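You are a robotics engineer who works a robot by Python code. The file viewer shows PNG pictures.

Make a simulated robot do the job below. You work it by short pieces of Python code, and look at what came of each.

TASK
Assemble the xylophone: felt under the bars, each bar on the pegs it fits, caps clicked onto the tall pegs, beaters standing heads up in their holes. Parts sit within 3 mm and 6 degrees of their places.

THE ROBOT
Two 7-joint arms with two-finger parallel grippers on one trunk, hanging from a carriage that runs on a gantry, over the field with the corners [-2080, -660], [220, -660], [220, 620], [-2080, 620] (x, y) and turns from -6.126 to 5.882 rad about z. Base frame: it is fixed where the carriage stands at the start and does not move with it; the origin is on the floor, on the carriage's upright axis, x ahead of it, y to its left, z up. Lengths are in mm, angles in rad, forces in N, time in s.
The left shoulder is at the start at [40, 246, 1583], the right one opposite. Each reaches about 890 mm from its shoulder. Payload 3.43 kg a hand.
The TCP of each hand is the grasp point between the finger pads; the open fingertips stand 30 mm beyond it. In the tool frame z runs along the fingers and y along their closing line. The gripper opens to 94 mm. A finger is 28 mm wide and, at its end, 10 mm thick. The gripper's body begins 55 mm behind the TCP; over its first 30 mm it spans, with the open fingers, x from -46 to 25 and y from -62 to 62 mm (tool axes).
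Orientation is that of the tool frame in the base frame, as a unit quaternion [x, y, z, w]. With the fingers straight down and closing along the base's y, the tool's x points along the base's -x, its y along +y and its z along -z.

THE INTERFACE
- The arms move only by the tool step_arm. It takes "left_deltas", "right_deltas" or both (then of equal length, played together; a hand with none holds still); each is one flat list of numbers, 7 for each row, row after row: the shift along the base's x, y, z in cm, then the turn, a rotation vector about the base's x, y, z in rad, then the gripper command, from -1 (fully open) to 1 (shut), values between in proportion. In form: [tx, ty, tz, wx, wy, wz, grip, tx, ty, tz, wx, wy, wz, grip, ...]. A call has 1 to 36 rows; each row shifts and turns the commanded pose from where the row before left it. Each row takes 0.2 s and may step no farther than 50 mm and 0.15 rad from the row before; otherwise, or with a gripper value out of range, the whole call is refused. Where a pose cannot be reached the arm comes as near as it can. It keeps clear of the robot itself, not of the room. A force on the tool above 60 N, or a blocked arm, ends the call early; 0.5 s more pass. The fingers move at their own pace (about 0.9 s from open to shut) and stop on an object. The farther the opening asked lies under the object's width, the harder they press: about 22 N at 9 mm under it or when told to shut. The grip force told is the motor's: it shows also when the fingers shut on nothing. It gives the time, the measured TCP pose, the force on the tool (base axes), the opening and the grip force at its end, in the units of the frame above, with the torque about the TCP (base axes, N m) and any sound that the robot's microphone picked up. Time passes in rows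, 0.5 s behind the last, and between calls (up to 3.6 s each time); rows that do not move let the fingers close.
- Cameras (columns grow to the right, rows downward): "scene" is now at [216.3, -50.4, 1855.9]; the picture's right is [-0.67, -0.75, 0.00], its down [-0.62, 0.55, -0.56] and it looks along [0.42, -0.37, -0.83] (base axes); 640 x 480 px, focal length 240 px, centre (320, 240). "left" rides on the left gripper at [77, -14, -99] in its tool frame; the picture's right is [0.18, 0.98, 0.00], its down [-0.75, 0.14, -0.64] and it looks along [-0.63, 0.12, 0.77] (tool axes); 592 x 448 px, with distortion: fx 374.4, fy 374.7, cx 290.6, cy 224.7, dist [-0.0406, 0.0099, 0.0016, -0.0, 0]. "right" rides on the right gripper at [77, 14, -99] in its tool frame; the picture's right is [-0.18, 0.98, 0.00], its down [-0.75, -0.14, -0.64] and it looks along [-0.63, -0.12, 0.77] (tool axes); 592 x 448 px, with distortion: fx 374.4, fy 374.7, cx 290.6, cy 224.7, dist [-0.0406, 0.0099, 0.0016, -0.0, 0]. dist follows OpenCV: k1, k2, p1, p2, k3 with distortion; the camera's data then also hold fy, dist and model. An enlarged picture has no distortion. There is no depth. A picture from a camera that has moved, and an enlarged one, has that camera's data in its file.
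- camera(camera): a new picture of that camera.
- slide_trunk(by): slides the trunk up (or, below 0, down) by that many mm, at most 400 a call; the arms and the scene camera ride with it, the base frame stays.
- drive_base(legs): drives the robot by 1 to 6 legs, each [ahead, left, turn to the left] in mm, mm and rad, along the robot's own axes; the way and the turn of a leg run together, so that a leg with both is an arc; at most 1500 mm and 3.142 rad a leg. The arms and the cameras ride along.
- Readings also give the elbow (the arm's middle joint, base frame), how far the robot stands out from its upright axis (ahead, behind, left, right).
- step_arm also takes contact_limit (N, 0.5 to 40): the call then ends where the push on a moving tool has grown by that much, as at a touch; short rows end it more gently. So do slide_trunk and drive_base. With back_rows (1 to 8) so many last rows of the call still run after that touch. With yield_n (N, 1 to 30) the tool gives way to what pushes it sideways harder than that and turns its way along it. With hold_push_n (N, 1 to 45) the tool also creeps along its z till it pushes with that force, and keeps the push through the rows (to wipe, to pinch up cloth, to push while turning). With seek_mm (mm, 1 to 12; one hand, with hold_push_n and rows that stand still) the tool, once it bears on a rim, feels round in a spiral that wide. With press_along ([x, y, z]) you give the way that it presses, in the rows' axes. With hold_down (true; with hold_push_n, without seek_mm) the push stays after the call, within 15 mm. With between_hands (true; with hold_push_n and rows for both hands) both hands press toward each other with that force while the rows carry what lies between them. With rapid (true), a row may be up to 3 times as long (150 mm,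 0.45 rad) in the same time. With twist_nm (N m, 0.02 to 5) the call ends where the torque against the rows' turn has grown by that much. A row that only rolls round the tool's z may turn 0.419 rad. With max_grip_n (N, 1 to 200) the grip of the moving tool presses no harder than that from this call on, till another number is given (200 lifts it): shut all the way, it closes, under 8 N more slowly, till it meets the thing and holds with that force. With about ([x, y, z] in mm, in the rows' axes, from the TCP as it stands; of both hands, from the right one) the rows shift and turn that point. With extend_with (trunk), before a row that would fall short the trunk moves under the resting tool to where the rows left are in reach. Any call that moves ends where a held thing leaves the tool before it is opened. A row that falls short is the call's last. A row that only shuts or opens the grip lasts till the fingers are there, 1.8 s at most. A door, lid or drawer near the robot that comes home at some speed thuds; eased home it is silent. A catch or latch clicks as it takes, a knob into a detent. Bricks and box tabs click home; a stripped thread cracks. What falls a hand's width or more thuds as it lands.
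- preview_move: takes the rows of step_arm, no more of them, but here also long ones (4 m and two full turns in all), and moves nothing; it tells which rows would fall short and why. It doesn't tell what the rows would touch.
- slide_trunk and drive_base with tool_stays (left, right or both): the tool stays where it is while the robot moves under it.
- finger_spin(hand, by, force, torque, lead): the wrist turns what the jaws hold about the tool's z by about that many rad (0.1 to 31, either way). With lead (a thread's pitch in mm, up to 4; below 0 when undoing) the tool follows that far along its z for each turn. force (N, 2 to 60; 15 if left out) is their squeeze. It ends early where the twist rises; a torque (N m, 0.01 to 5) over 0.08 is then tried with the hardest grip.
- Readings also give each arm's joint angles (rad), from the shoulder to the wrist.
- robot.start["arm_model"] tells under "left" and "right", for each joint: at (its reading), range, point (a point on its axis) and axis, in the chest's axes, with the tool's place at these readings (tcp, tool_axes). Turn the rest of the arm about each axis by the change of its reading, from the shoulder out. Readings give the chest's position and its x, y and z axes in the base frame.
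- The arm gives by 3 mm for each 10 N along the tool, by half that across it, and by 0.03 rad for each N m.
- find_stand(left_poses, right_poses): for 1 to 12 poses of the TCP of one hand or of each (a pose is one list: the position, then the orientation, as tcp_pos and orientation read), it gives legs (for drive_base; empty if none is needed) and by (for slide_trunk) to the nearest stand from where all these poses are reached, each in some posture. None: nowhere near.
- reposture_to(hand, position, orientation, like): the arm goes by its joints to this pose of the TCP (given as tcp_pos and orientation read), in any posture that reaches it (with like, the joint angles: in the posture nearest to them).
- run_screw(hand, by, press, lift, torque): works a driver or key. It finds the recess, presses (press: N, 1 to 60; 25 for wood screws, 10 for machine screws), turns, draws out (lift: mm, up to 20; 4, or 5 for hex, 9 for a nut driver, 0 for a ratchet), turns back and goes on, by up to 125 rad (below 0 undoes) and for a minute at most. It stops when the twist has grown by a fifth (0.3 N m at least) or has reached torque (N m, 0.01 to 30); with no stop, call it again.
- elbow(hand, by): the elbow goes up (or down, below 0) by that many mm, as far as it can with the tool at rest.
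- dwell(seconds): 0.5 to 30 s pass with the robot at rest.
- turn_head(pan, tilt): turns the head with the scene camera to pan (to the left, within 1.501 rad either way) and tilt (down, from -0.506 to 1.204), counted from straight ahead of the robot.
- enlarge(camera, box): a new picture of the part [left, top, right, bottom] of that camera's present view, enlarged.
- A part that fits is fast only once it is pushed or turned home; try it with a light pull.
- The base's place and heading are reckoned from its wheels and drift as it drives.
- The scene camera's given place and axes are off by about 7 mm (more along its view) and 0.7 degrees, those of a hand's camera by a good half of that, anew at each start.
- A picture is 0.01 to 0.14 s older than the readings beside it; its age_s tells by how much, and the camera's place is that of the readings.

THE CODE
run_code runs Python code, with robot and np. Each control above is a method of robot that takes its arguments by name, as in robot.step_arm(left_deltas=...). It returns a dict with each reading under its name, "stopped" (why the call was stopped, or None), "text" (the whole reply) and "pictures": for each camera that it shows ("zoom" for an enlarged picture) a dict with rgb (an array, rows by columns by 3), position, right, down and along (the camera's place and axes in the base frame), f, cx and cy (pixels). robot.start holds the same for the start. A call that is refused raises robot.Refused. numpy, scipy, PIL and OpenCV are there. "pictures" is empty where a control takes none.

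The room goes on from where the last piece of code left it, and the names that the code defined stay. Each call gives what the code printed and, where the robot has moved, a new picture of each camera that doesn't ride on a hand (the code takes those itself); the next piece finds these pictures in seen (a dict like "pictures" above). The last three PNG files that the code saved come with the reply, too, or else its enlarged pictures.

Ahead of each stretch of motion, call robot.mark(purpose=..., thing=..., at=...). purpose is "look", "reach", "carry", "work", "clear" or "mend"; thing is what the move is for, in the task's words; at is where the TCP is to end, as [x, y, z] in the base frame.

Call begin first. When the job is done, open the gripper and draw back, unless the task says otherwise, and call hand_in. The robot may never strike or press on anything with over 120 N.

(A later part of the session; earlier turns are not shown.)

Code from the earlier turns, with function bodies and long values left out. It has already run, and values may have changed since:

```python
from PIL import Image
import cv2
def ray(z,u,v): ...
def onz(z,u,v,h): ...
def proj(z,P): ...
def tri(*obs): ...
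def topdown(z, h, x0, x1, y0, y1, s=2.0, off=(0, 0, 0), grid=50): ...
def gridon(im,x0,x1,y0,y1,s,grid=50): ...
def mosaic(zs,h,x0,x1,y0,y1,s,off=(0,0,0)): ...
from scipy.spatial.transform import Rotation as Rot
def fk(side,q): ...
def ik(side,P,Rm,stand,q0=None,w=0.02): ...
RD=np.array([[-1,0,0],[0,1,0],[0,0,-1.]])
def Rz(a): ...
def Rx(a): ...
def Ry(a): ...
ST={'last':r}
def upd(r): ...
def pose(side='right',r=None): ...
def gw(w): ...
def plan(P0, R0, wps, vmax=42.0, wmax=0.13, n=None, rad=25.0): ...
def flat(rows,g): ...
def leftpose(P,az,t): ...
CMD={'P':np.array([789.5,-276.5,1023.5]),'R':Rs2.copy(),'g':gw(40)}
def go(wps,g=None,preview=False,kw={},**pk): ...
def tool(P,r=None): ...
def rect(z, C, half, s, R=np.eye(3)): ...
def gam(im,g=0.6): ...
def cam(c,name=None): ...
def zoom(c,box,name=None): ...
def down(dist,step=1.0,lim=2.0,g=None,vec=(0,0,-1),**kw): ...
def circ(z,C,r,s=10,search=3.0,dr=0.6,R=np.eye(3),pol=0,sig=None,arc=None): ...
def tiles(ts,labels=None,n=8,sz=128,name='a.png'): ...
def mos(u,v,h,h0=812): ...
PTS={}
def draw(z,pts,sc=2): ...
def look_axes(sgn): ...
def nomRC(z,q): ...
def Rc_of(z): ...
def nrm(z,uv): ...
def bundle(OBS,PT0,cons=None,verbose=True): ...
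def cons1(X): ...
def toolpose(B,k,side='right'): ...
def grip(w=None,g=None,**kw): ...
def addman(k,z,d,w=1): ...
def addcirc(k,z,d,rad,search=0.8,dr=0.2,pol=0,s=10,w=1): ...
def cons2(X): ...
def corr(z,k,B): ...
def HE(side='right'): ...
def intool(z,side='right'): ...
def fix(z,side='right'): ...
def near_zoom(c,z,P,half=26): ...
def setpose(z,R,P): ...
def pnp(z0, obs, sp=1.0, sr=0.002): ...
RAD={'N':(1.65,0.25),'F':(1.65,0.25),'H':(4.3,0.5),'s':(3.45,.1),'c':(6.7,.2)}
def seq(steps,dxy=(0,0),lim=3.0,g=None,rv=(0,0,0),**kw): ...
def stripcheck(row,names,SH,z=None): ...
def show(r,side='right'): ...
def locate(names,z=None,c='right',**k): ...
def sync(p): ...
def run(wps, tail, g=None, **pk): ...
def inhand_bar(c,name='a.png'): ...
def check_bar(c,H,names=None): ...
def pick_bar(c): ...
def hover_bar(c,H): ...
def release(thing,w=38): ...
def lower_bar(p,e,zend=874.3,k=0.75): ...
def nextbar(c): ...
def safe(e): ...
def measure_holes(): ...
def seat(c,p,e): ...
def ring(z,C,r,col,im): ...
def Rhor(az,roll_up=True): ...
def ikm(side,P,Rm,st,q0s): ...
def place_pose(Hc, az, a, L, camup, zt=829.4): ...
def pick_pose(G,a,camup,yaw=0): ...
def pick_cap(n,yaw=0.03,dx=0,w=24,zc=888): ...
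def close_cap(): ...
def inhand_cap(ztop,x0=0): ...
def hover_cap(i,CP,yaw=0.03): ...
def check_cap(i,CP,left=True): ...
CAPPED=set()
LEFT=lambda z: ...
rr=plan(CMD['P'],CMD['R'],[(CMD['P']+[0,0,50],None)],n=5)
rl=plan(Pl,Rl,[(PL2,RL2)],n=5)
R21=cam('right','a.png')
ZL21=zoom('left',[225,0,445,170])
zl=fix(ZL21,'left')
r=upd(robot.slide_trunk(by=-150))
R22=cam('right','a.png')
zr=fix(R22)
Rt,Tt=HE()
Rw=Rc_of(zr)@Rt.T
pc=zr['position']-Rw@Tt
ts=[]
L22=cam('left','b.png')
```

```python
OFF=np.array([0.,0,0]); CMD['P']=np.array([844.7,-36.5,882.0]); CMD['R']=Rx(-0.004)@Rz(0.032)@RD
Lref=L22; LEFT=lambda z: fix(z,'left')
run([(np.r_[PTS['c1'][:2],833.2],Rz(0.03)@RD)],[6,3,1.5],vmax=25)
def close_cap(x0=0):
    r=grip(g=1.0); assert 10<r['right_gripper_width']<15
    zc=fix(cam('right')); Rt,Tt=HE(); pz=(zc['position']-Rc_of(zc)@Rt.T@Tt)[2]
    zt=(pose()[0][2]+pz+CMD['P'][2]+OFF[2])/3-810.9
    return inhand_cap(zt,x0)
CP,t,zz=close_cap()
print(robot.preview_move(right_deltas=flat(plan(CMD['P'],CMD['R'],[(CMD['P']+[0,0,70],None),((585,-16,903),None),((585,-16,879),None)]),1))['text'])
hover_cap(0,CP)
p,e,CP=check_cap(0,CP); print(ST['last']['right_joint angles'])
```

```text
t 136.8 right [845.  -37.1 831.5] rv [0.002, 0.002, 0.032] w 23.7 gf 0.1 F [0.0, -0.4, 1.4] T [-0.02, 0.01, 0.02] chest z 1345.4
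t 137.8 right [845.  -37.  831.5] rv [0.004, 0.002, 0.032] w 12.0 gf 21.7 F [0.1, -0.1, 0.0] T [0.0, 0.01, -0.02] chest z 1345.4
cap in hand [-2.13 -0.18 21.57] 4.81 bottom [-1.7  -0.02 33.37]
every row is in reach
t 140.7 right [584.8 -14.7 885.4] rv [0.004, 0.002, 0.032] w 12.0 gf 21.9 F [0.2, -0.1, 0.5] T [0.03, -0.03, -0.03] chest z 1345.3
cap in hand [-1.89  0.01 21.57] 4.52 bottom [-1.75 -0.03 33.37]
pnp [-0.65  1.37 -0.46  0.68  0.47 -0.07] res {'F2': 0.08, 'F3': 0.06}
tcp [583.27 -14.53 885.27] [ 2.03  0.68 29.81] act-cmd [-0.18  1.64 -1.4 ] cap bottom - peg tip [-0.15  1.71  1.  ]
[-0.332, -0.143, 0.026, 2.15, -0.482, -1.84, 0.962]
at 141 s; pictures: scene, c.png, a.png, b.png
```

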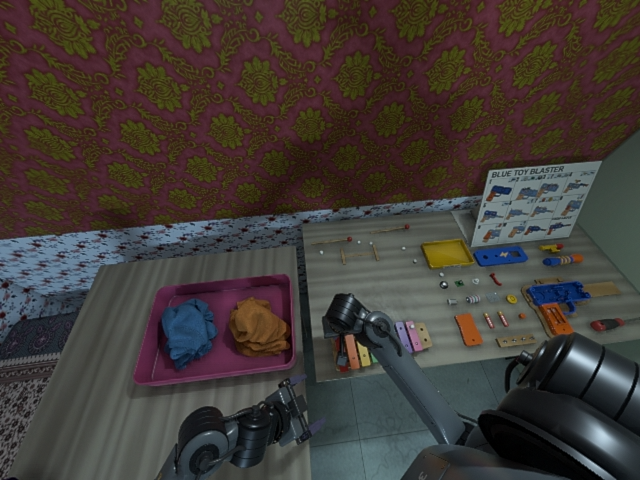

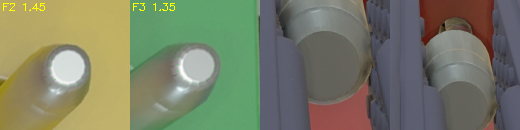

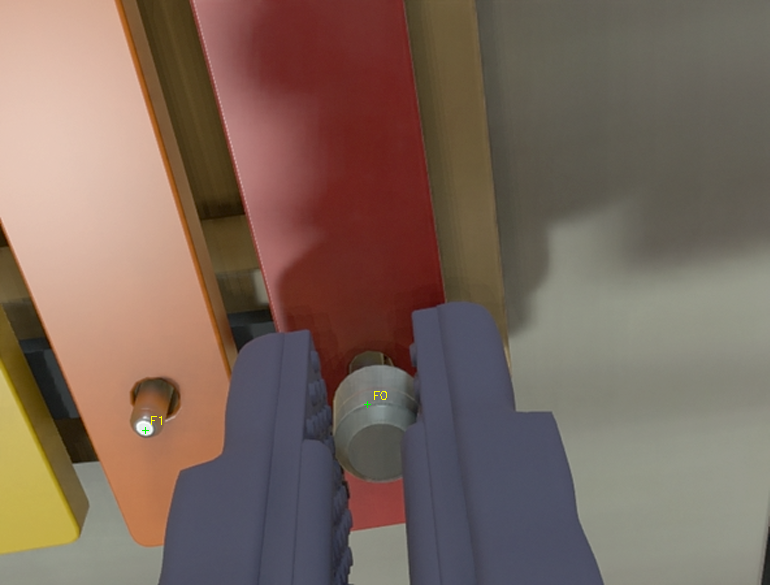

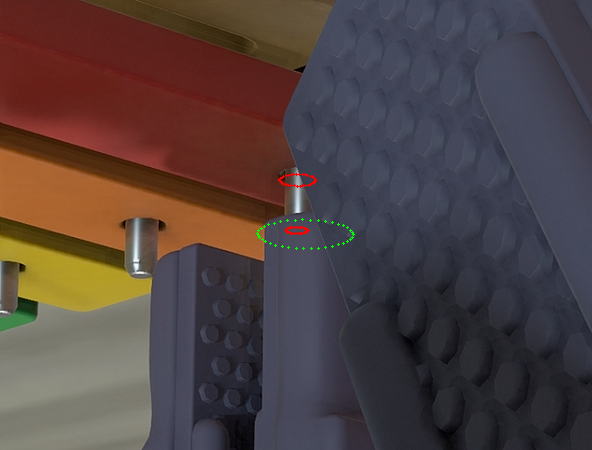

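```python
def check_cap(i,CP,left=True):
    z=cam('right'); names=['N%d'%j for j in range(max(0,i-2),min(8,i+3))]+[('K%d' if j in CAPPED else 'F%d')%j for j in (i-3,i-2,i-1,i+1,i+2,i+3) if 0<=j<8]
    Rt,Tt=HE(); z0=fix(z); Rw=Rc_of(z0)@Rt.T; p=z0['position']-Rw@Tt; w=ST['last']['right_gripper_width']; vis=[]
    for n in names:
        q=(PTS[n]-p)@Rw; s=Tt+(q-Tt)*np.linspace(0,1,150)[:,None]; m=2.5 if n[0]=='K' else 0
        hid=((abs(s[:,0])<15)&(s[:,2]<31)&(abs(s[:,1])<w/2+m+np.where(s[:,2]>9,12,16.5))).any()
        if not hid: vis.append(n)
    C2,t,zz=inhand_cap(CP[2],CP[0])
    p,Rw,_,_=locate(vis,z,extra=t,search=2.0)
    W=p+Rw@(C2+[0,0,12]); e=W-PTS['F%d'%i]
    print('tcp',p,Rot.from_matrix(Rw@RD.T).as_rotvec()*1000,'act-cmd',p-CMD['P'],'cap bottom - peg tip',e)
    Image.fromarray(draw(setpose(zoom('right',[130,20,470,277]),Rw@Rt,p+Rw@Tt),{n:PTS[n] for n in PTS if n[0] in 'NFK'},sc=1.3)).save('a.png')
    if left: zl=near_zoom('left',fix(Lref,'left'),PTS['F%d'%i],37); Image.fromarray(gam(zl['rgb'],.75)).save('b.png')
    return p,e,C2
p,e,CP=check_cap(0,CP)
def slip_on(i,e,bias=0.3):
    robot.mark(purpose='work',thing='cap',at=(CMD['P']-[0,0,e[2]+6.7]).tolist())
    d=e[2]+5.3; first=0.1 if e[2]<2.5 else 0.7; n=int(np.ceil((d-first)/1.4))
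    return seq([first]+[(d-first)/n]*n,-0.9*(e[:2]-[bias,0]),5.0)
def press():
    r=upd(robot.step_arm(right_deltas=flat(np.zeros((4,6)),1.0),hold_push_n=15)); show(r)
    return 'snap' in r['text'] or 'click' in r['text']
r=slip_on(0,e)
p,e,CP=check_cap(0,CP)
if e[2]<-3.5:
    ok=press(); p,e,CP=check_cap(0,CP); print(ok)
```

```text
cap in hand [-1.89  0.01 21.57] 4.52 bottom [-1.75 -0.03 33.37]
pnp [-0.62  1.49 -0.26  1.2   0.38 -0.92] res {'F1': 0.11, 'F2': 0.08, 'F3': 0.07}
tcp [583.3  -14.43 885.47] [ 2.55  0.58 28.96] act-cmd [-0.14  1.74 -1.2 ] cap bottom - peg tip [-0.12  1.83  1.21]
t 142.7 right [583.9 -17.  880.5] rv [0.004, 0.002, 0.032] w 12.0 gf 22.3 F [-1.5, 2.1, -0.2] T [0.08, 0.06, 0.01] chest z 1345.3
  > stopped in row 6 (right hand): the force on the tool changed by as much as was asked; the commanded pose now lies on the row's line, as far along as the tool got
cap in hand [-1.89  0.01 21.57] 4.51 bottom [-1.69 -0.01 33.37]
pnp [-0.67  0.45 -1.03  0.98  0.62 -0.75] res {'F1': 0.09, 'F2': 0.09, 'F3': 0.02}
tcp [583.38 -16.42 880.12] [ 5.42  2.39 29.84] act-cmd [-0.45  1.4  -0.38] cap bottom - peg tip [-0.16 -0.06 -4.14]
t 143.6 right [583.9 -16.1 879.1] rv [0.006, 0.0, 0.034] w 12.0 gf 22.2 F [-4.0, 1.5, 14.0] T [0.04, 0.14, -0.01] chest z 1345.5
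  > heard: snap
cap in hand [-1.94 -0.   21.57] 4.51 bottom [-1.69 -0.01 33.37]
pnp [-2.22 -0.4  -0.22  0.24  1.12 -1.83] res {'F1': 0.11, 'F2': 0.09, 'F3': 0.05}
tcp [583.19 -16.01 878.56] [ 5.4   0.85 30.46] act-cmd [-0.63  1.81 -1.94] cap bottom - peg tip [-0.3   0.34 -5.7 ]
True
at 144 s; pictures: scene, c.png, a.png, b.png
```

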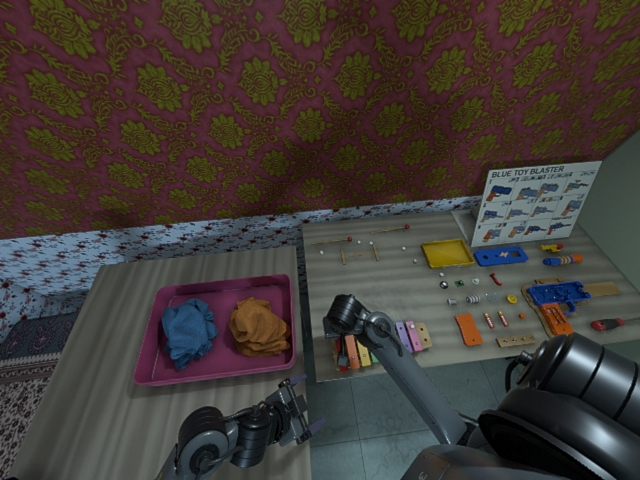

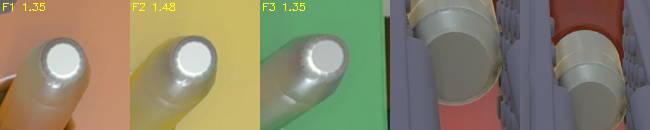

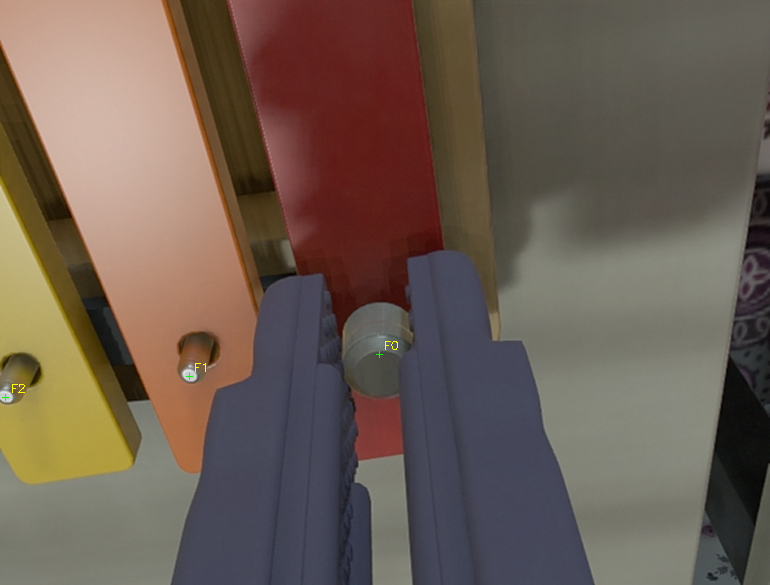

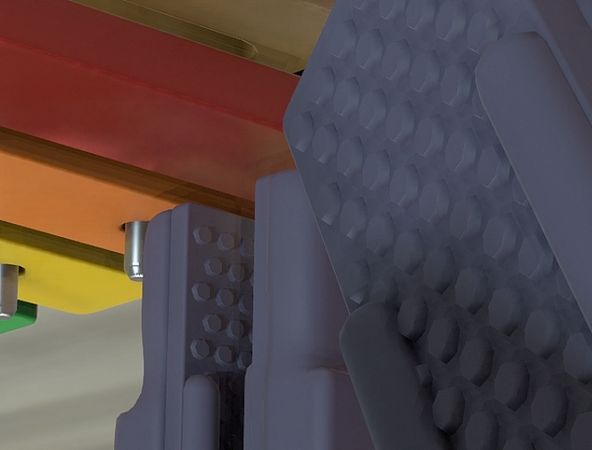

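```python
def pull(up):
    rows=np.zeros((5,6)); rows[:2,2]=np.array([0.7,0.3])*up/10
    r=upd(robot.step_arm(right_deltas=flat(rows,1.0))); show(r); return r
r=pull(3.0)
p,e,CP=check_cap(0,CP)
```

```text
t 144.7 right [583.9 -16.1 878.9] rv [0.006, 0.002, 0.032] w 12.0 gf 22.1 F [-4.1, 1.3, 5.0] T [0.07, 0.1, -0.02] chest z 1345.3
cap in hand [-1.99 -0.01 21.57] 4.54 bottom [-1.81  0.01 33.37]
pnp [-2.18 -0.44 -0.19  0.16  1.1  -1.76] res {'F1': 0.1, 'F2': 0.09, 'F3': 0.06}
tcp [583.22 -15.98 878.43] [ 4.41  2.93 30.03] act-cmd [-0.6   1.84 -2.07] cap bottom - peg tip [-0.22  0.34 -5.83]
at 145 s; pictures: scene, c.png, a.png, b.png
```

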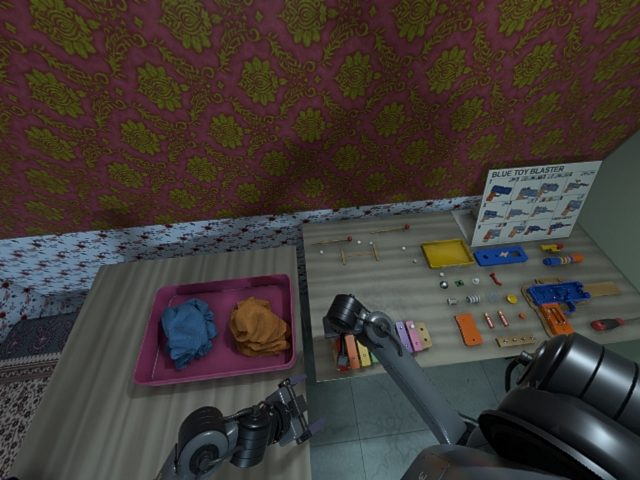

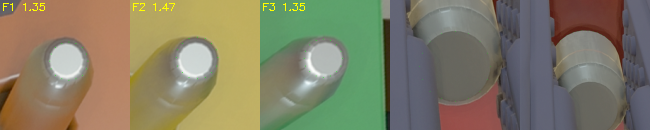

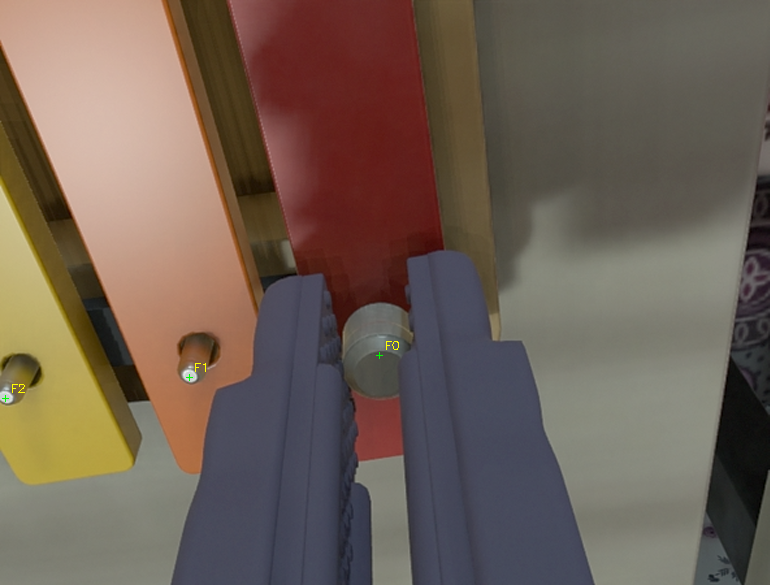

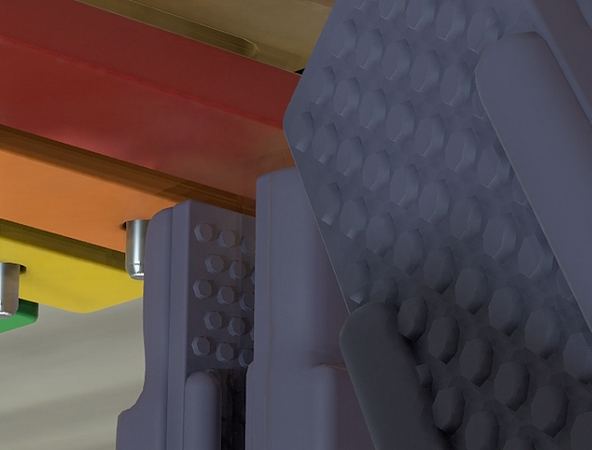

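```python
def pull():
    F=np.array(ST['last']['right_wrist_force']); v=np.r_[F[:2]*0.15,(F[2]+2.2)/3.0]
    rows=np.zeros((5,6)); rows[:2,:3]=np.outer([0.7,0.3],v)/10
    r=upd(robot.step_arm(right_deltas=flat(rows,1.0))); show(r); CMD['P'][:2]+=v[:2]
    return r['right_wrist_force'][2]
fz=pull(); print('pull',fz)
p,e,CP=check_cap(0,CP)
def finish_cap(i,p):
    CAPPED.add(i); PTS['K%d'%i]=PTS['F%d'%i]+[0,0,5.6]
    release('cap',w=24)
    CMD['P'][2]=p[2]+0.7
def next_cap(n,i,yaw=0.03,dx=0,w=24):
    pick_cap(n,yaw,dx,w); CP,t,zz=close_cap(dx); hover_cap(i,CP); return check_cap(i,CP)
def hover_cap(i,CP,yaw=0.03):
    Rp=Rz(yaw)@RD; P=PTS['F%d'%i]-Rp@CP-OFF-OFFP; P[2]=850.6+3.5+12+CP[2]-OFF[2]-OFFP[2]
    robot.mark(purpose='carry',thing='cap',at=[P[0],P[1],879])
    up=CMD['P'].copy(); up[2]=P[2]+14
    run([(up,None),(P+[0,0,15],Rp),(P,None)],[3,2],rad=22)
OFFP=np.array([-0.6,1.4,0.]); OFF=np.array([0,0.2,-0.8])
if fz<-1.0:
    finish_cap(0,p)
    p,e,CP=next_cap('c0',1)
```

```text
t 145.8 right [583.9 -16.2 878.9] rv [0.006, -0.002, 0.032] w 12.0 gf 22.1 F [0.3, 2.0, -0.4] T [0.03, 0.0, -0.02] chest z 1345.3
pull -0.4
cap in hand [-2.06  0.   21.57] 4.51 bottom [-1.81  0.06 33.37]
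pnp [-2.09 -0.38 -0.32  0.26  1.09 -1.67] res {'F1': 0.09, 'F2': 0.08, 'F3': 0.05}
tcp [583.27 -16.09 878.31] [ 4.16  0.3  29.54] act-cmd [ 0.06  1.53 -2.19] cap bottom - peg tip [-0.08  0.23 -5.95]
at 146 s; pictures: scene, c.png, a.png, b.png
```

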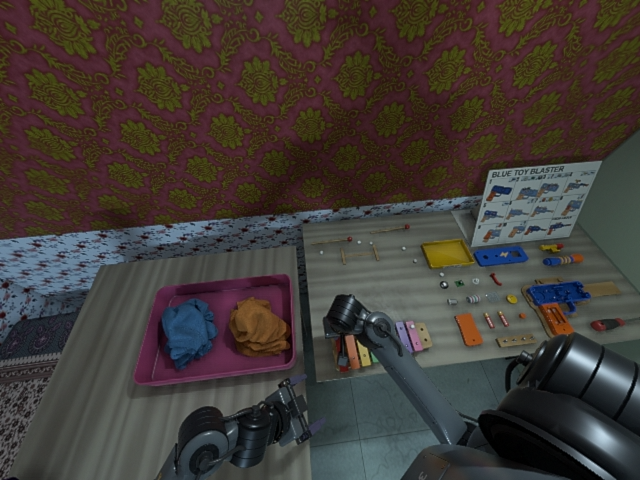

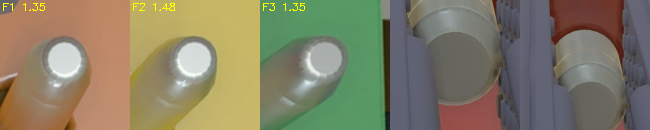

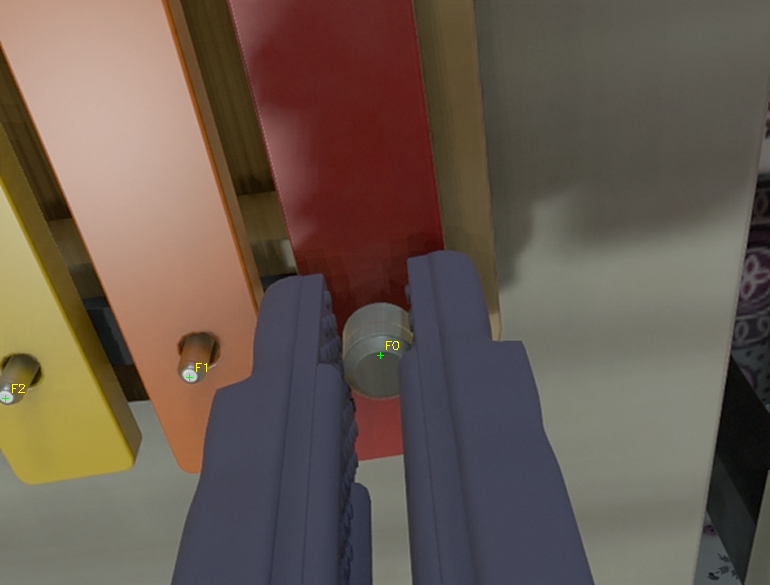

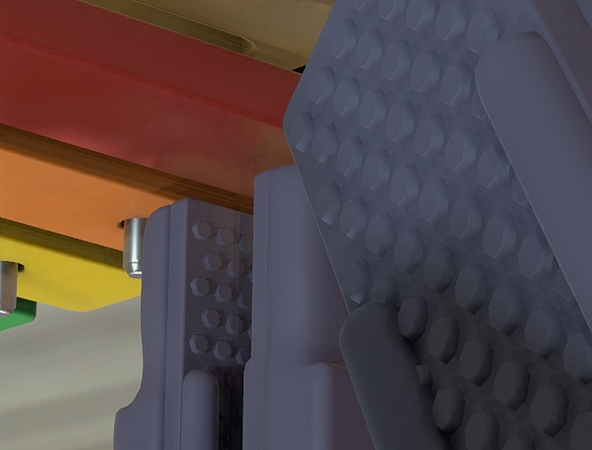

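```python
def pull(k=2.62):
    F=np.array(ST['last']['right_wrist_force']); v=np.r_[F[:2]*0.15,(F[2]+2.3)/k]
    rows=np.zeros((5,6)); rows[:2,:3]=np.outer([0.7,0.3],v)/10
    r=upd(robot.step_arm(right_deltas=flat(rows,1.0))); show(r); CMD['P'][:2]+=v[:2]
    return r['right_wrist_force'][2]
fz=pull(2.2); print('pull',fz)
p,e,CP=check_cap(0,CP)
if fz<-1.0:
    finish_cap(0,p)
    p,e,CP=next_cap('c0',1)
```

```text
t 146.9 right [583.7 -16.6 879.1] rv [0.004, -0.002, 0.032] w 12.0 gf 22.1 F [0.2, 1.6, -2.8] T [0.02, -0.01, -0.01] chest z 1345.3
pull -2.8
cap in hand [-2.07 -0.01 21.57] 4.5 bottom [-1.82  0.07 33.37]
pnp [-1.63  1.07 -1.05  1.1   1.09 -0.93] res {'F1': 0.07, 'F2': 0.08, 'F3': 0.04}
tcp [583.15 -16.01 878.62] [ 4.36  1.07 29.7 ] act-cmd [-0.1   1.31 -1.88] cap bottom - peg tip [-0.21  0.31 -5.64]
t 147.9 right [584.6 -18.5 879.4] rv [0.004, -0.002, 0.032] w 24.0 gf 0.0 F [-0.8, -0.3, 0.2] T [-0.01, -0.02, 0.02] chest z 1345.4
t 151.0 right [907.5  -1.8 835.4] rv [0.004, 0.0, 0.032] w 24.0 gf 0.1 F [0.6, -0.3, -0.1] T [0.0, -0.03, 0.02] chest z 1345.3
t 152.0 right [907.6  -1.7 835.6] rv [0.004, -0.002, 0.032] w 11.9 gf 21.8 F [-0.6, 0.0, -0.2] T [-0.03, -0.03, 0.01] chest z 1345.3
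cap in hand [-0.77 -0.11 23.66] 4.82 bottom [-0.26 -0.05 35.46]
t 155.0 right [584.9 -50.8 890.2] rv [0.004, -0.002, 0.032] w 11.9 gf 22.1 F [-0.3, 0.2, 0.1] T [0.0, 0.03, -0.01] chest z 1345.5
cap in hand [-0.5  -0.03 23.66] 4.53 bottom [-0.35 -0.06 35.46]
pnp [ 0.07  0.7  -0.95  0.42  0.2   0.04] res {'K0': 0.29, 'F2': 0.18, 'F3': 0.07, 'F4': 0.05}
tcp [585.   -50.63 890.8 ] [ 2.42  1.6  30.18] act-cmd [0.3  0.13 0.24] cap bottom - peg tip [ 0.92 -1.38  4.47]
at 155 s; pictures: scene, c.png, a.png, b.png
```

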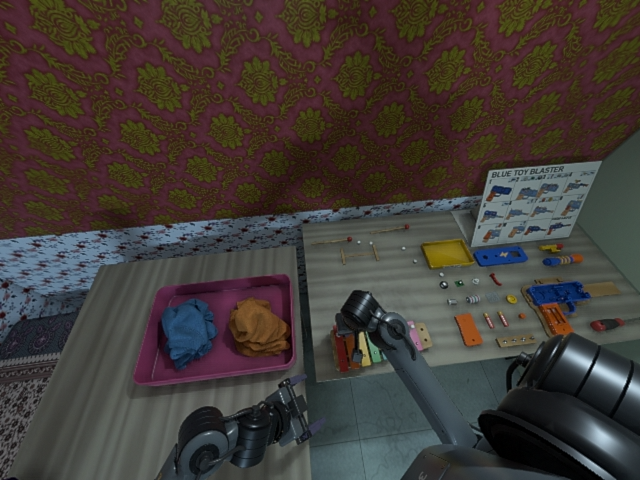

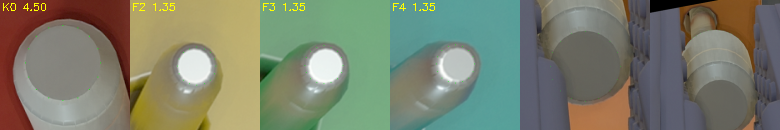

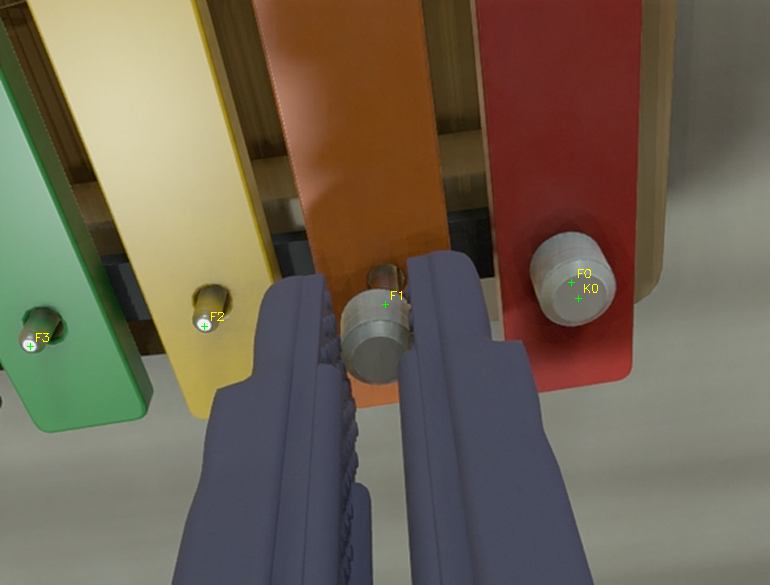

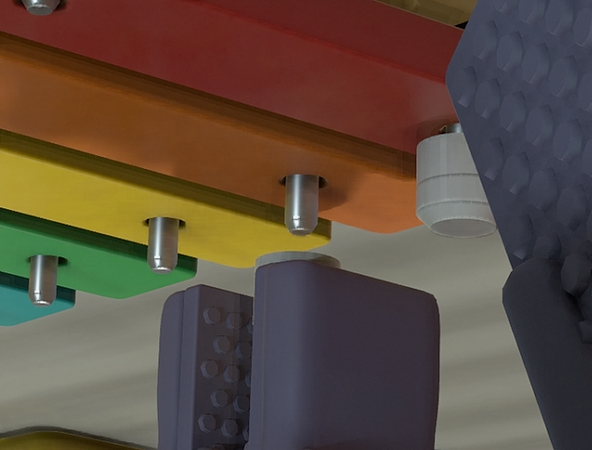

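```python
OFFP=np.array([0,0.2,0.]); OFF=np.array([0.2,0.2,0.2])
def cap_on(i,p,e,CP):
    assert np.abs(e[:2]).max()<3 and e[2]>0.3
    r=slip_on(i,e,bias=0.2); p,e,CP=check_cap(i,CP)
    if e[2]>-3.0: print('not on'); return False,p,e,CP
    if not press(): print('no snap'); return False,p,e,CP
    fz=pull(); p,e,CP=check_cap(i,CP); print('pull',fz)
    if not(fz<-1.0 and e[2]<-4.8): return False,p,e,CP
    finish_cap(i,p); return True,p,e,CP
ok,p,e,CP=cap_on(1,p,e,CP)
if ok: p,e,CP=next_cap('c2',2,yaw=0.2,w=23)
```

```text
t 156.8 right [585.4 -49.9 881.2] rv [0.004, -0.002, 0.032] w 11.9 gf 22.2 F [-1.1, -1.0, 5.2] T [0.01, 0.05, 0.05] chest z 1345.5
cap in hand [-0.44 -0.05 23.66] 4.48 bottom [-0.29 -0.05 35.46]
pnp [-0.52  1.08 -0.61  0.18  0.4   0.16] res {'K0': 0.34, 'F2': 0.18, 'F3': 0.08, 'F4': 0.06}
tcp [583.99 -48.69 881.79] [ 3.04  0.79 30.21] act-cmd [-0.06  0.84  1.  ] cap bottom - peg tip [-0.11  0.59 -4.54]
t 157.9 right [585.4 -50.2 880.5] rv [0.002, -0.002, 0.03] w 12.0 gf 21.9 F [-3.8, -3.3, 15.7] T [-0.09, 0.1, -0.01] chest z 1345.6
  > heard: snap
t 158.9 right [583.  -49.1 879.7] rv [0.008, -0.004, 0.032] w 11.9 gf 22.6 F [-0.1, 0.8, -3.4] T [0.04, -0.04, 0.02] chest z 1345.4
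cap in hand [-0.67 -0.   23.66] 4.53 bottom [-0.39 -0.1  35.46]
pnp [-0.2   0.35 -0.14  0.88  0.15 -1.91] res {'K0': 0.17, 'F2': 0.31, 'F3': 0.04, 'F4': 0.17}
tcp [583.94 -49.2  879.9 ] [ 4.26  0.13 27.53] act-cmd [ 0.46  0.82 -0.89] cap bottom - peg tip [-0.04  0.12 -6.43]
pull -3.4
t 159.9 right [584.2 -50.  881.3] rv [0.008, -0.004, 0.032] w 24.0 gf 0.0 F [0.3, -0.4, 0.3] T [0.0, -0.02, 0.0] chest z 1345.5
t 163.2 right [ 936.  -158.9  833. ] rv [0.006, 0.0, 0.1983] w 23.0 gf 0.1 F [0.7, -0.3, 0.2] T [-0.01, -0.04, 0.0] chest z 1345.7
t 164.0 right [ 936.  -158.9  833.1] rv [0.006, 0.0, 0.1983] w 11.9 gf 21.5 F [-0.2, 0.2, -0.2] T [0.02, -0.03, 0.02] chest z 1345.7
cap in hand [-0.23 -0.07 22.06] 4.8 bottom [ 0.27 -0.02 33.86]
t 169.3 right [637.  -95.3 903.5] rv [0.004, 0.002, 0.056] w 11.9 gf 22.4 F [-0.2, -0.2, 0.4] T [0.03, 0.0, 0.0] chest z 1345.7
  > right hand out of reach, approached as far as the arm can: row 10 (row 10: joint 5, 7 at its end (1 is at the shoulder); short by 18.0 mm and 0.017 rad)
Traceback (most recent call last):
  File "code71", line 11, in <module>
    if ok: p,e,CP=next_cap('c2',2,yaw=0.2,w=23)
                  ~~~~~~~~^^^^^^^^^^^^^^^^^^^^^
  File "code69", line 13, in next_cap
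    pick_cap(n,yaw,dx,w); CP,t,zz=close_cap(dx); hover_cap(i,CP); return check_cap(i,CP)
                                                 ~~~~~~~~~^^^^^^
  File "code69", line 18, in hover_cap
    run([(up,None),(P+[0,0,15],Rp),(P,None)],[3,2],rad=22)
    ~~~^^^^^^^^^^^^^^^^^^^^^^^^^^^^^^^^^^^^^^^^^^^^^^^^^^^
  File "code42", line 14, in run
    assert not r['stopped'] and 'out of reach' not in r['text']
           ^^^^^^^^^^^^^^^^^^^^^^^^^^^^^^^^^^^^^^^^^^^^^^^^^^^^
AssertionError
at 169 s; pictures: scene, c.png, a.png, b.png
```

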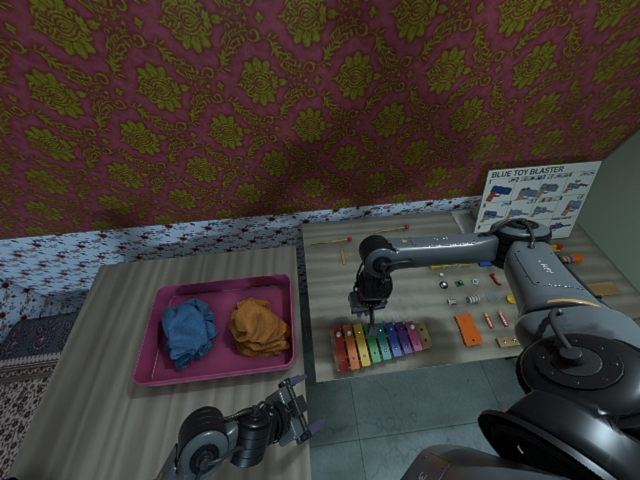

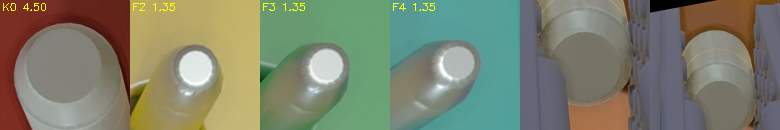

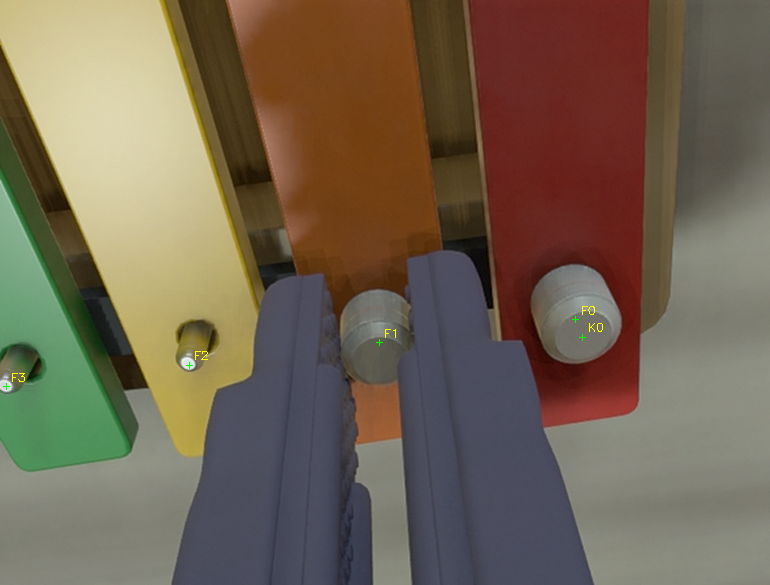

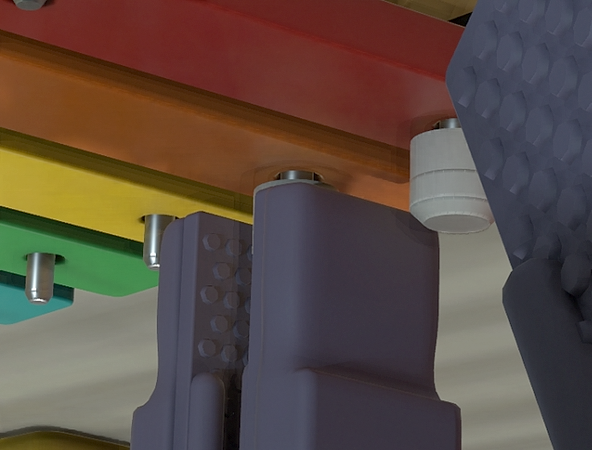

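```python
r=ST['last']; print(r['right_joint angles'],r['right_elbow'],r['chest position'])
st=(217.3,-29.8,0.598,1345.7)
q=np.array(r['right_joint angles'])
P,Rm=pose()
# self-motion: family of postures at this pose
def selfmotion(P,Rm,q,st,dirn,n=40):
    x,y,th,zc=st; Rc=Rz(th); Pc=Rc.T@(np.array(P)-[x,y,zc]); Rr=Rc.T@Rm; out=[]
    def F(q):
        p,R,_=fk('right',q); return np.r_[(p-Pc)/300,Rot.from_matrix(R@Rr.T).as_rotvec()]
    prev=None
    for k in range(n):
        for it in range(4):
            f=F(q); J=np.array([(F(q+1e-5*np.eye(7)[i])-f)/1e-5 for i in range(7)]).T; q=q-np.linalg.pinv(J)@f
        nv=np.linalg.svd(J)[2][-1]
        nv=nv*np.sign(nv[1])*dirn if prev is None else nv*np.sign(nv@prev)
        prev=nv; out.append((q.copy(),Rc@fk('right',q)[2][3]+[x,y,zc])); q=q+0.15*nv
    return out
for qq,el in selfmotion(P,Rm,q,st,-1,44)[::3]: print(qq,el.round())
```

```text
[0.59, 1.075, -1.04, 2.126, -1.461, -0.541, 3.007] [644.8, -377.5, 1203.7] [215.9, -28.4, 1345.7]
[ 0.6   1.07 -1.04  2.12 -1.47 -0.54  3.01] [ 646. -379. 1200.]
[ 0.36  0.97 -0.72  2.1  -1.64 -0.62  2.99] [ 619. -378. 1159.]
[ 0.19  0.8  -0.44  2.08 -1.86 -0.72  2.98] [ 582. -363. 1111.]
[ 0.11  0.59 -0.21  2.04 -2.14 -0.83  3.01] [ 543. -327. 1065.]
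[ 0.1   0.37 -0.04  2.   -2.46 -0.94  3.11] [ 509. -277. 1034.]
[ 0.12  0.19  0.08  1.97 -2.8  -1.01  3.29] [ 484. -225. 1019.]
[ 0.15  0.02  0.17  1.96 -3.14 -1.03  3.51] [ 463. -176. 1015.]
[ 0.18 -0.14  0.26  1.97 -3.48 -1.01  3.73] [ 440. -128. 1020.]
[ 0.22 -0.32  0.4   2.   -3.81 -0.94  3.91] [ 417.  -75. 1035.]
[ 0.31 -0.51  0.59  2.04 -4.12 -0.84  4.02] [ 401.  -19. 1065.]
[ 0.47 -0.68  0.84  2.07 -4.39 -0.73  4.05] [ 399.   31. 1107.]
[ 0.68 -0.79  1.13  2.1  -4.61 -0.63  4.04] [ 409.   69. 1153.]
[ 0.93 -0.83  1.44  2.12 -4.8  -0.55  4.02] [ 427.   93. 1198.]
[ 1.18 -0.83  1.76  2.14 -4.98 -0.48  3.98] [ 452.  108. 1244.]
[ 1.42 -0.76  2.06  2.16 -5.17 -0.41  3.92] [ 483.  112. 1292.]
at 169 s; pictures: none, as the robot has not moved
```

```python
st=(216.5,-29.0,0.598,1345.7)
def world(qq,st):
    p,R,pts=fk('right',qq); Rc=Rz(st[2]); o=np.array([st[0],st[1],st[3]]); return Rc@p+o,Rc@R,[Rc@a+o for a in pts]
print(world(q,st)[0])
for tgt in [(620,-90,925),(585,-82,915)]:
    q1,e_,er,el=ik('right',tgt,Rz(0.03)@RD,st,q0=[-0.3,-0.1,0.2,2.2,0,-1.85,0.4]); print(tgt,q1,e_)
    for t in np.linspace(0,1,9):
        p_,R_,pts=world(q+(q1-q)*t,st); print('  ',(p_+R_@[0,0,34]).round(),R_[:,2],(p_+R_@[77,14,-99]).round(),pts[3].round())
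```

```text
[635.22 -95.72 902.87]
(620, -90, 925) [-0.35 -0.07  0.13  2.28 -0.05 -1.93  0.46] 0.0011201846232361998
   [635. -96. 869.] [-0.01  0.01 -1.  ] [ 558.  -87. 1002.] [ 645. -380. 1201.]
   [632.  14. 883.] [ 0.1   0.27 -0.96] [ 542.  -28. 1001.] [ 631. -356. 1157.]
   [637.  96. 918.] [ 0.21  0.47 -0.86] [ 536.   24. 1009.] [ 606. -335. 1116.]
   [656. 140. 957.] [ 0.34  0.55 -0.76] [ 542.   62. 1024.] [ 571. -316. 1079.]
   [685. 143. 984.] [ 0.46  0.52 -0.72] [ 557.   76. 1038.] [ 527. -299. 1048.]
   [709. 110. 986.] [ 0.52  0.39 -0.76] [ 574.   63. 1045.] [ 476. -284. 1026.]
   [713.  49. 963.] [ 0.47  0.22 -0.85] [ 582.   28. 1041.] [ 421. -270. 1012.]
   [684. -22. 926.] [ 0.29  0.07 -0.96] [ 571.  -23. 1031.] [ 364. -257. 1010.]
   [620. -90. 891.] [-0.  0. -1.] [ 543.  -78. 1024.] [ 306. -243. 1017.]
(585, -82, 915) [-0.45 -0.06  0.06  2.32 -0.09 -1.87  0.57] 0.002519627431583829
   [635. -96. 869.] [-0.01  0.01 -1.  ] [ 558.  -87. 1002.] [ 645. -380. 1201.]
   [621.   8. 877.] [ 0.07  0.26 -0.96] [534. -32. 997.] [ 629. -358. 1156.]
   [615.  88. 905.] [ 0.16  0.45 -0.88] [ 519.   17. 1002.] [ 601. -338. 1113.]
   [624. 134. 938.] [ 0.27  0.54 -0.79] [ 516.   54. 1013.] [ 562. -322. 1076.]
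   [645. 142. 961.] [ 0.39  0.53 -0.75] [ 524.   70. 1025.] [ 514. -308. 1045.]
   [665. 115. 963.] [ 0.45  0.43 -0.78] [ 536.   62. 1030.] [ 460. -296. 1024.]
   [669.  60. 944.] [ 0.42  0.27 -0.87] [ 542.   31. 1027.] [ 401. -285. 1014.]
   [643. -11. 911.] [ 0.26  0.11 -0.96] [ 533.  -16. 1019.] [ 340. -274. 1015.]
   [585. -82. 881.] [-0.  0. -1.] [ 508.  -70. 1014.] [ 280. -262. 1027.]
at 169 s; pictures: none, as the robot has not moved
```

```python
robot.mark(purpose='mend',thing='cap',at=[637,-95,903])
r=upd(robot.slide_trunk(by=108,tool_stays='right')); show(r); print(r['right_joint angles'],r['right_elbow'])
P,Rm=pose(); q=np.array(r['right_joint angles']); st=(216.5,-29.0,0.598,r['chest position'][2])
for qq,el in selfmotion(P,Rm,q,st,-1,24)[::3]: print(qq,el.round())
CMD['P']=P.copy(); CMD['R']=Rz(0.056)@RD
print(go([((583,-82,903),Rz(0.03)@RD),((583,-82,879),None)],preview=True))
```

```text
t 171.4 right [636.8 -96.1 902.8] rv [0.004, 0.002, 0.056] w 11.9 gf 21.9 F [0.7, -0.3, -0.9] T [-0.01, 0.01, 0.0] chest z 1453.3
[0.454, 0.981, -1.129, 1.841, -1.127, -0.651, 2.677] [626.0, -374.2, 1269.7]
[ 0.46  0.98 -1.13  1.84 -1.13 -0.65  2.68] [ 625. -371. 1269.]
[ 0.23  0.9  -0.8   1.82 -1.25 -0.75  2.59] [ 589. -377. 1236.]
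[ 0.04  0.76 -0.48  1.8  -1.39 -0.88  2.48] [ 545. -371. 1198.]
[-0.07  0.55 -0.2   1.77 -1.56 -1.04  2.37] [ 494. -347. 1161.]
[-0.1   0.32  0.05  1.73 -1.75 -1.23  2.28] [ 448. -302. 1131.]
[-0.06  0.13  0.26  1.67 -2.01 -1.41  2.31] [ 424. -246. 1117.]
[ 0.01  0.05  0.32  1.59 -2.33 -1.5   2.55] [ 431. -214. 1116.]
[ 0.07  0.03  0.29  1.53 -2.63 -1.53  2.88] [ 443. -198. 1118.]
every row is in reach
at 171 s; pictures: scene
```

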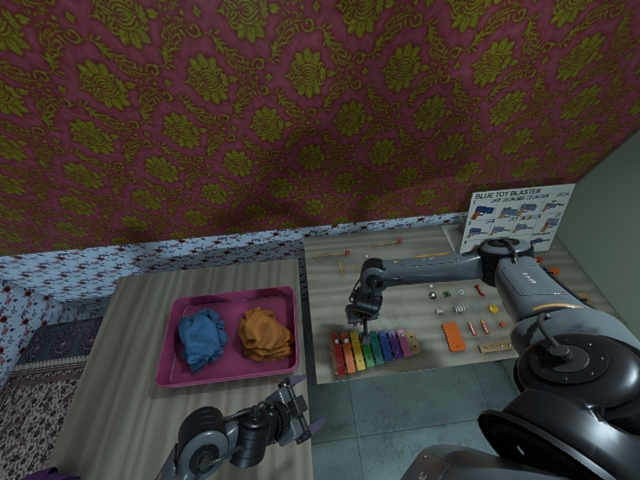

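```python
OFF=np.zeros(3); OFFP=np.zeros(3)
CMD['P']=np.array([636.9,-95.7,903.1]); CMD['R']=Rx(0.002)@Rz(0.056)@RD
CP,t,zz=inhand_cap(22.06)
Rp=Rz(0.03)@RD; P=PTS['F2']-Rp@CP; P[2]=850.6+3.5+12+CP[2]
robot.mark(purpose='carry',thing='cap',at=[P[0],P[1],879])
run([(P+[0,0,14],Rp),(P,None)],[3,2],rad=15,vmax=25)
Lref=cam('left')
p,e,CP=check_cap(2,CP); print(ST['last']['right_joint angles'])
```

```text
cap in hand [-0.12  0.04 22.06] 4.5 bottom [ 0.03 -0.01 33.86]
t 173.0 right [584.  -82.8 887.3] rv [0.006, 0.002, 0.032] w 11.9 gf 21.9 F [1.4, -0.3, -0.3] T [0.0, -0.02, -0.05] chest z 1453.2
cap in hand [-0.04  0.01 22.06] 4.45 bottom [ 0.   -0.03 33.86]
pnp [-0.    0.98 -1.68  1.14  0.25 -1.94] res {'N4': 0.05, 'K0': 0.14, 'K1': 0.08, 'F3': 0.12, 'F4': 0.1, 'F5': 0.32}
tcp [583.71 -82.5  885.91] [ 4.31  4.76 29.82] act-cmd [ 0.09 -0.31 -2.25] cap bottom - peg tip [-0.04 -0.16  1.19]
[0.391, 0.918, -1.164, 1.887, -1.098, -0.766, 2.759]
at 173 s; pictures: scene, c.png, a.png, b.png
```

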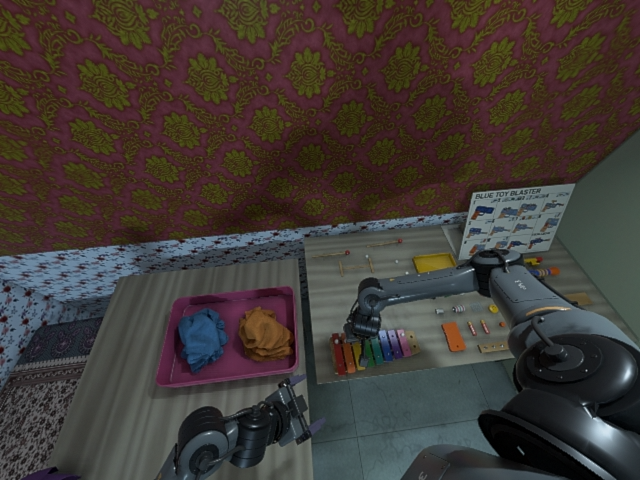

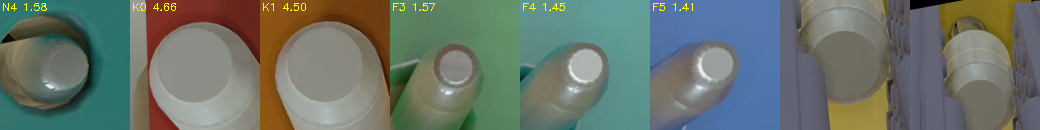

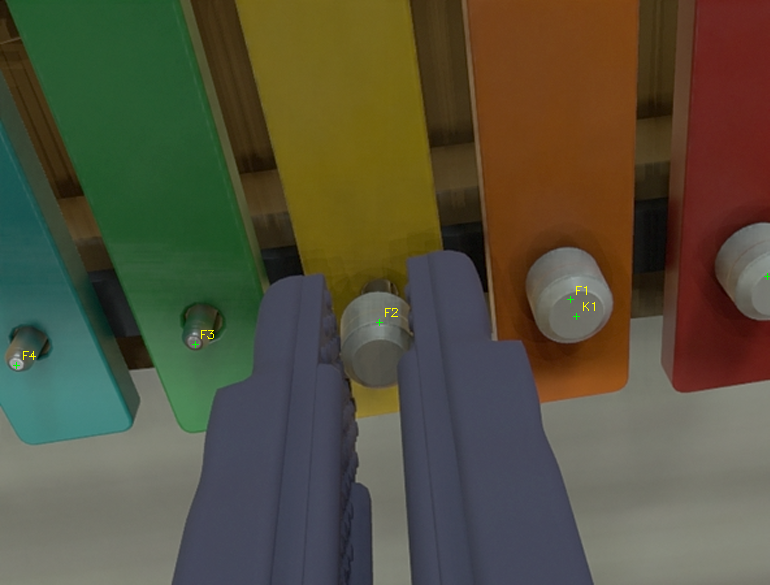

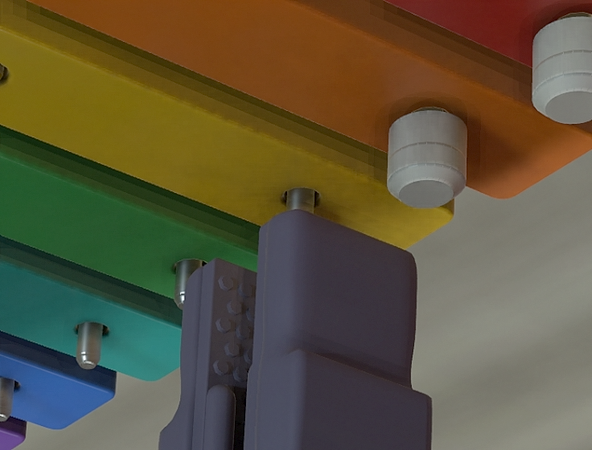

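```python
def run(wps,tail,g=None,**pk):
    wps=list(wps); end=np.array(wps[-1][0],float)
    wps[-1]=(end+[0,0,sum(tail)],wps[-1][1])
    rows=plan(CMD['P'],CMD['R'],wps,**pk)
    rows=np.vstack([rows]+[[0,0,-t/10,0,0,0] for t in tail])
    g=CMD['g'] if g is None else g
    pv=robot.preview_move(right_deltas=flat(rows,g))['text']
    assert 'every row' in pv, pv
    r=upd(robot.step_arm(right_deltas=flat(rows,g))); CMD['g']=g; CMD['P']=end
    for w in wps:
        if w[1] is not None: CMD['R']=w[1]
    show(r); print('   q',r['right_joint angles'],r['right_elbow'])
    assert not r['stopped'] and 'out of reach' not in r['text']
    return r
ok,p,e,CP=cap_on(2,p,e,CP)
if ok:
    Rg=Rz(0.66)@RD; P3=np.r_[PTS['c3'][:2],833.5]-Rg@[4,0,0]
    robot.mark(purpose='reach',thing='cap',at=P3.tolist())
    up=CMD['P'].copy(); up[2]=900
    run([(up,None),(np.r_[P3[:2]-[25,0],880],Rg),(np.r_[P3[:2],850],None)],[4,2],g=gw(21),rad=18)
    R23=cam('right','a.png'); zr=fix(R23)
    Rt,Tt=HE(); Rw=Rc_of(zr)@Rt.T; pc=zr['position']-Rw@Tt; print(pc)
    zz=fix(zoom('right',[215,60,385,190])); Q,rd,sc,t=circ(zz,PTS['c3']+[0,0,.3],4.7,search=2.5,dr=.2); print(Q-PTS['c3'],(Q-pc)@Rw)
    ext=(890,965,-245,-170); im=gam(topdown(zz,808,*ext,8)).copy()
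    for sgn in (1,-1):
        cs=[pc+Rw@[a,sgn*b,0] for a,b in [(14,10.5),(14,20.5),(-14,20.5),(-14,10.5)]]
        cv2.polylines(im,[np.array([[(ext[3]-c[1])*8,(ext[1]-c[0])*8] for c in cs],np.int32)],True,(0,255,0),1)
    Image.fromarray(im).save('b.png'); tiles([t],n=1,sz=200,name='c.png')
```

```text
t 174.5 right [583.7 -83.7 882. ] rv [0.008, 0.006, 0.032] w 11.9 gf 22.1 F [-0.4, 0.5, 0.4] T [0.03, 0.03, -0.01] chest z 1453.2
cap in hand [-0.12  0.06 22.06] 4.51 bottom [ 0.06 -0.01 33.86]
pnp [-0.61  0.14 -1.55  0.16  0.52 -1.94] res {'N4': 0.04, 'K0': 0.2, 'K1': 0.02, 'F3': 0.12, 'F4': 0.09, 'F5': 0.27}
tcp [583.97 -82.75 880.9 ] [ 7.06  6.03 29.88] act-cmd [ 0.14 -0.7  -0.77] cap bottom - peg tip [ 0.13 -0.32 -3.82]
t 175.4 right [583.6 -83.1 879.7] rv [0.006, 0.004, 0.036] w 11.9 gf 22.5 F [-1.8, -0.9, 15.6] T [-0.05, 0.11, 0.05] chest z 1453.3
  > heard: snap
t 176.5 right [584.  -82.8 881. ] rv [0.006, 0.002, 0.03] w 11.9 gf 21.8 F [-0.7, -0.5, -4.1] T [0.0, -0.03, 0.02] chest z 1453.2
cap in hand [-0.55 -0.18 22.06] 4.83 bottom [-0.06 -0.05 33.86]
pnp [-0.32 -1.11 -1.5   0.46  0.16 -0.45] res {'N4': 1.15, 'K0': 0.44, 'K1': 0.73, 'F3': 0.28, 'F4': 0.05, 'F5': 0.17}
tcp [584.57 -83.36 879.75] [ 2.45  4.19 31.3 ] act-cmd [ 1.   -1.17 -1.92] cap bottom - peg tip [ 0.9  -1.08 -4.97]
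pull -4.1
t 177.7 right [584.2 -82.7 880.6] rv [0.008, 0.002, 0.032] w 23.6 gf 0.1 F [-0.3, -0.4, -0.2] T [-0.01, 0.01, 0.04] chest z 1453.3
t 181.1 right [ 929.  -203.9  850.2] rv [0.002, 0.002, 0.6599] w 20.8 gf 0.0 F [0.6, -0.2, 0.3] T [-0.06, 0.0, 0.0] chest z 1454.0
   q [0.97, 0.55, -1.957, 0.262, -0.815, 0.457, 1.51] [674.0, -199.6, 1271.5]
[ 929.52 -204.62  851.98]
[1.91 1.69 0.3 ] [ 1.23  0.8  41.18]
at 181 s; pictures: scene, a.png, b.png, c.png
```

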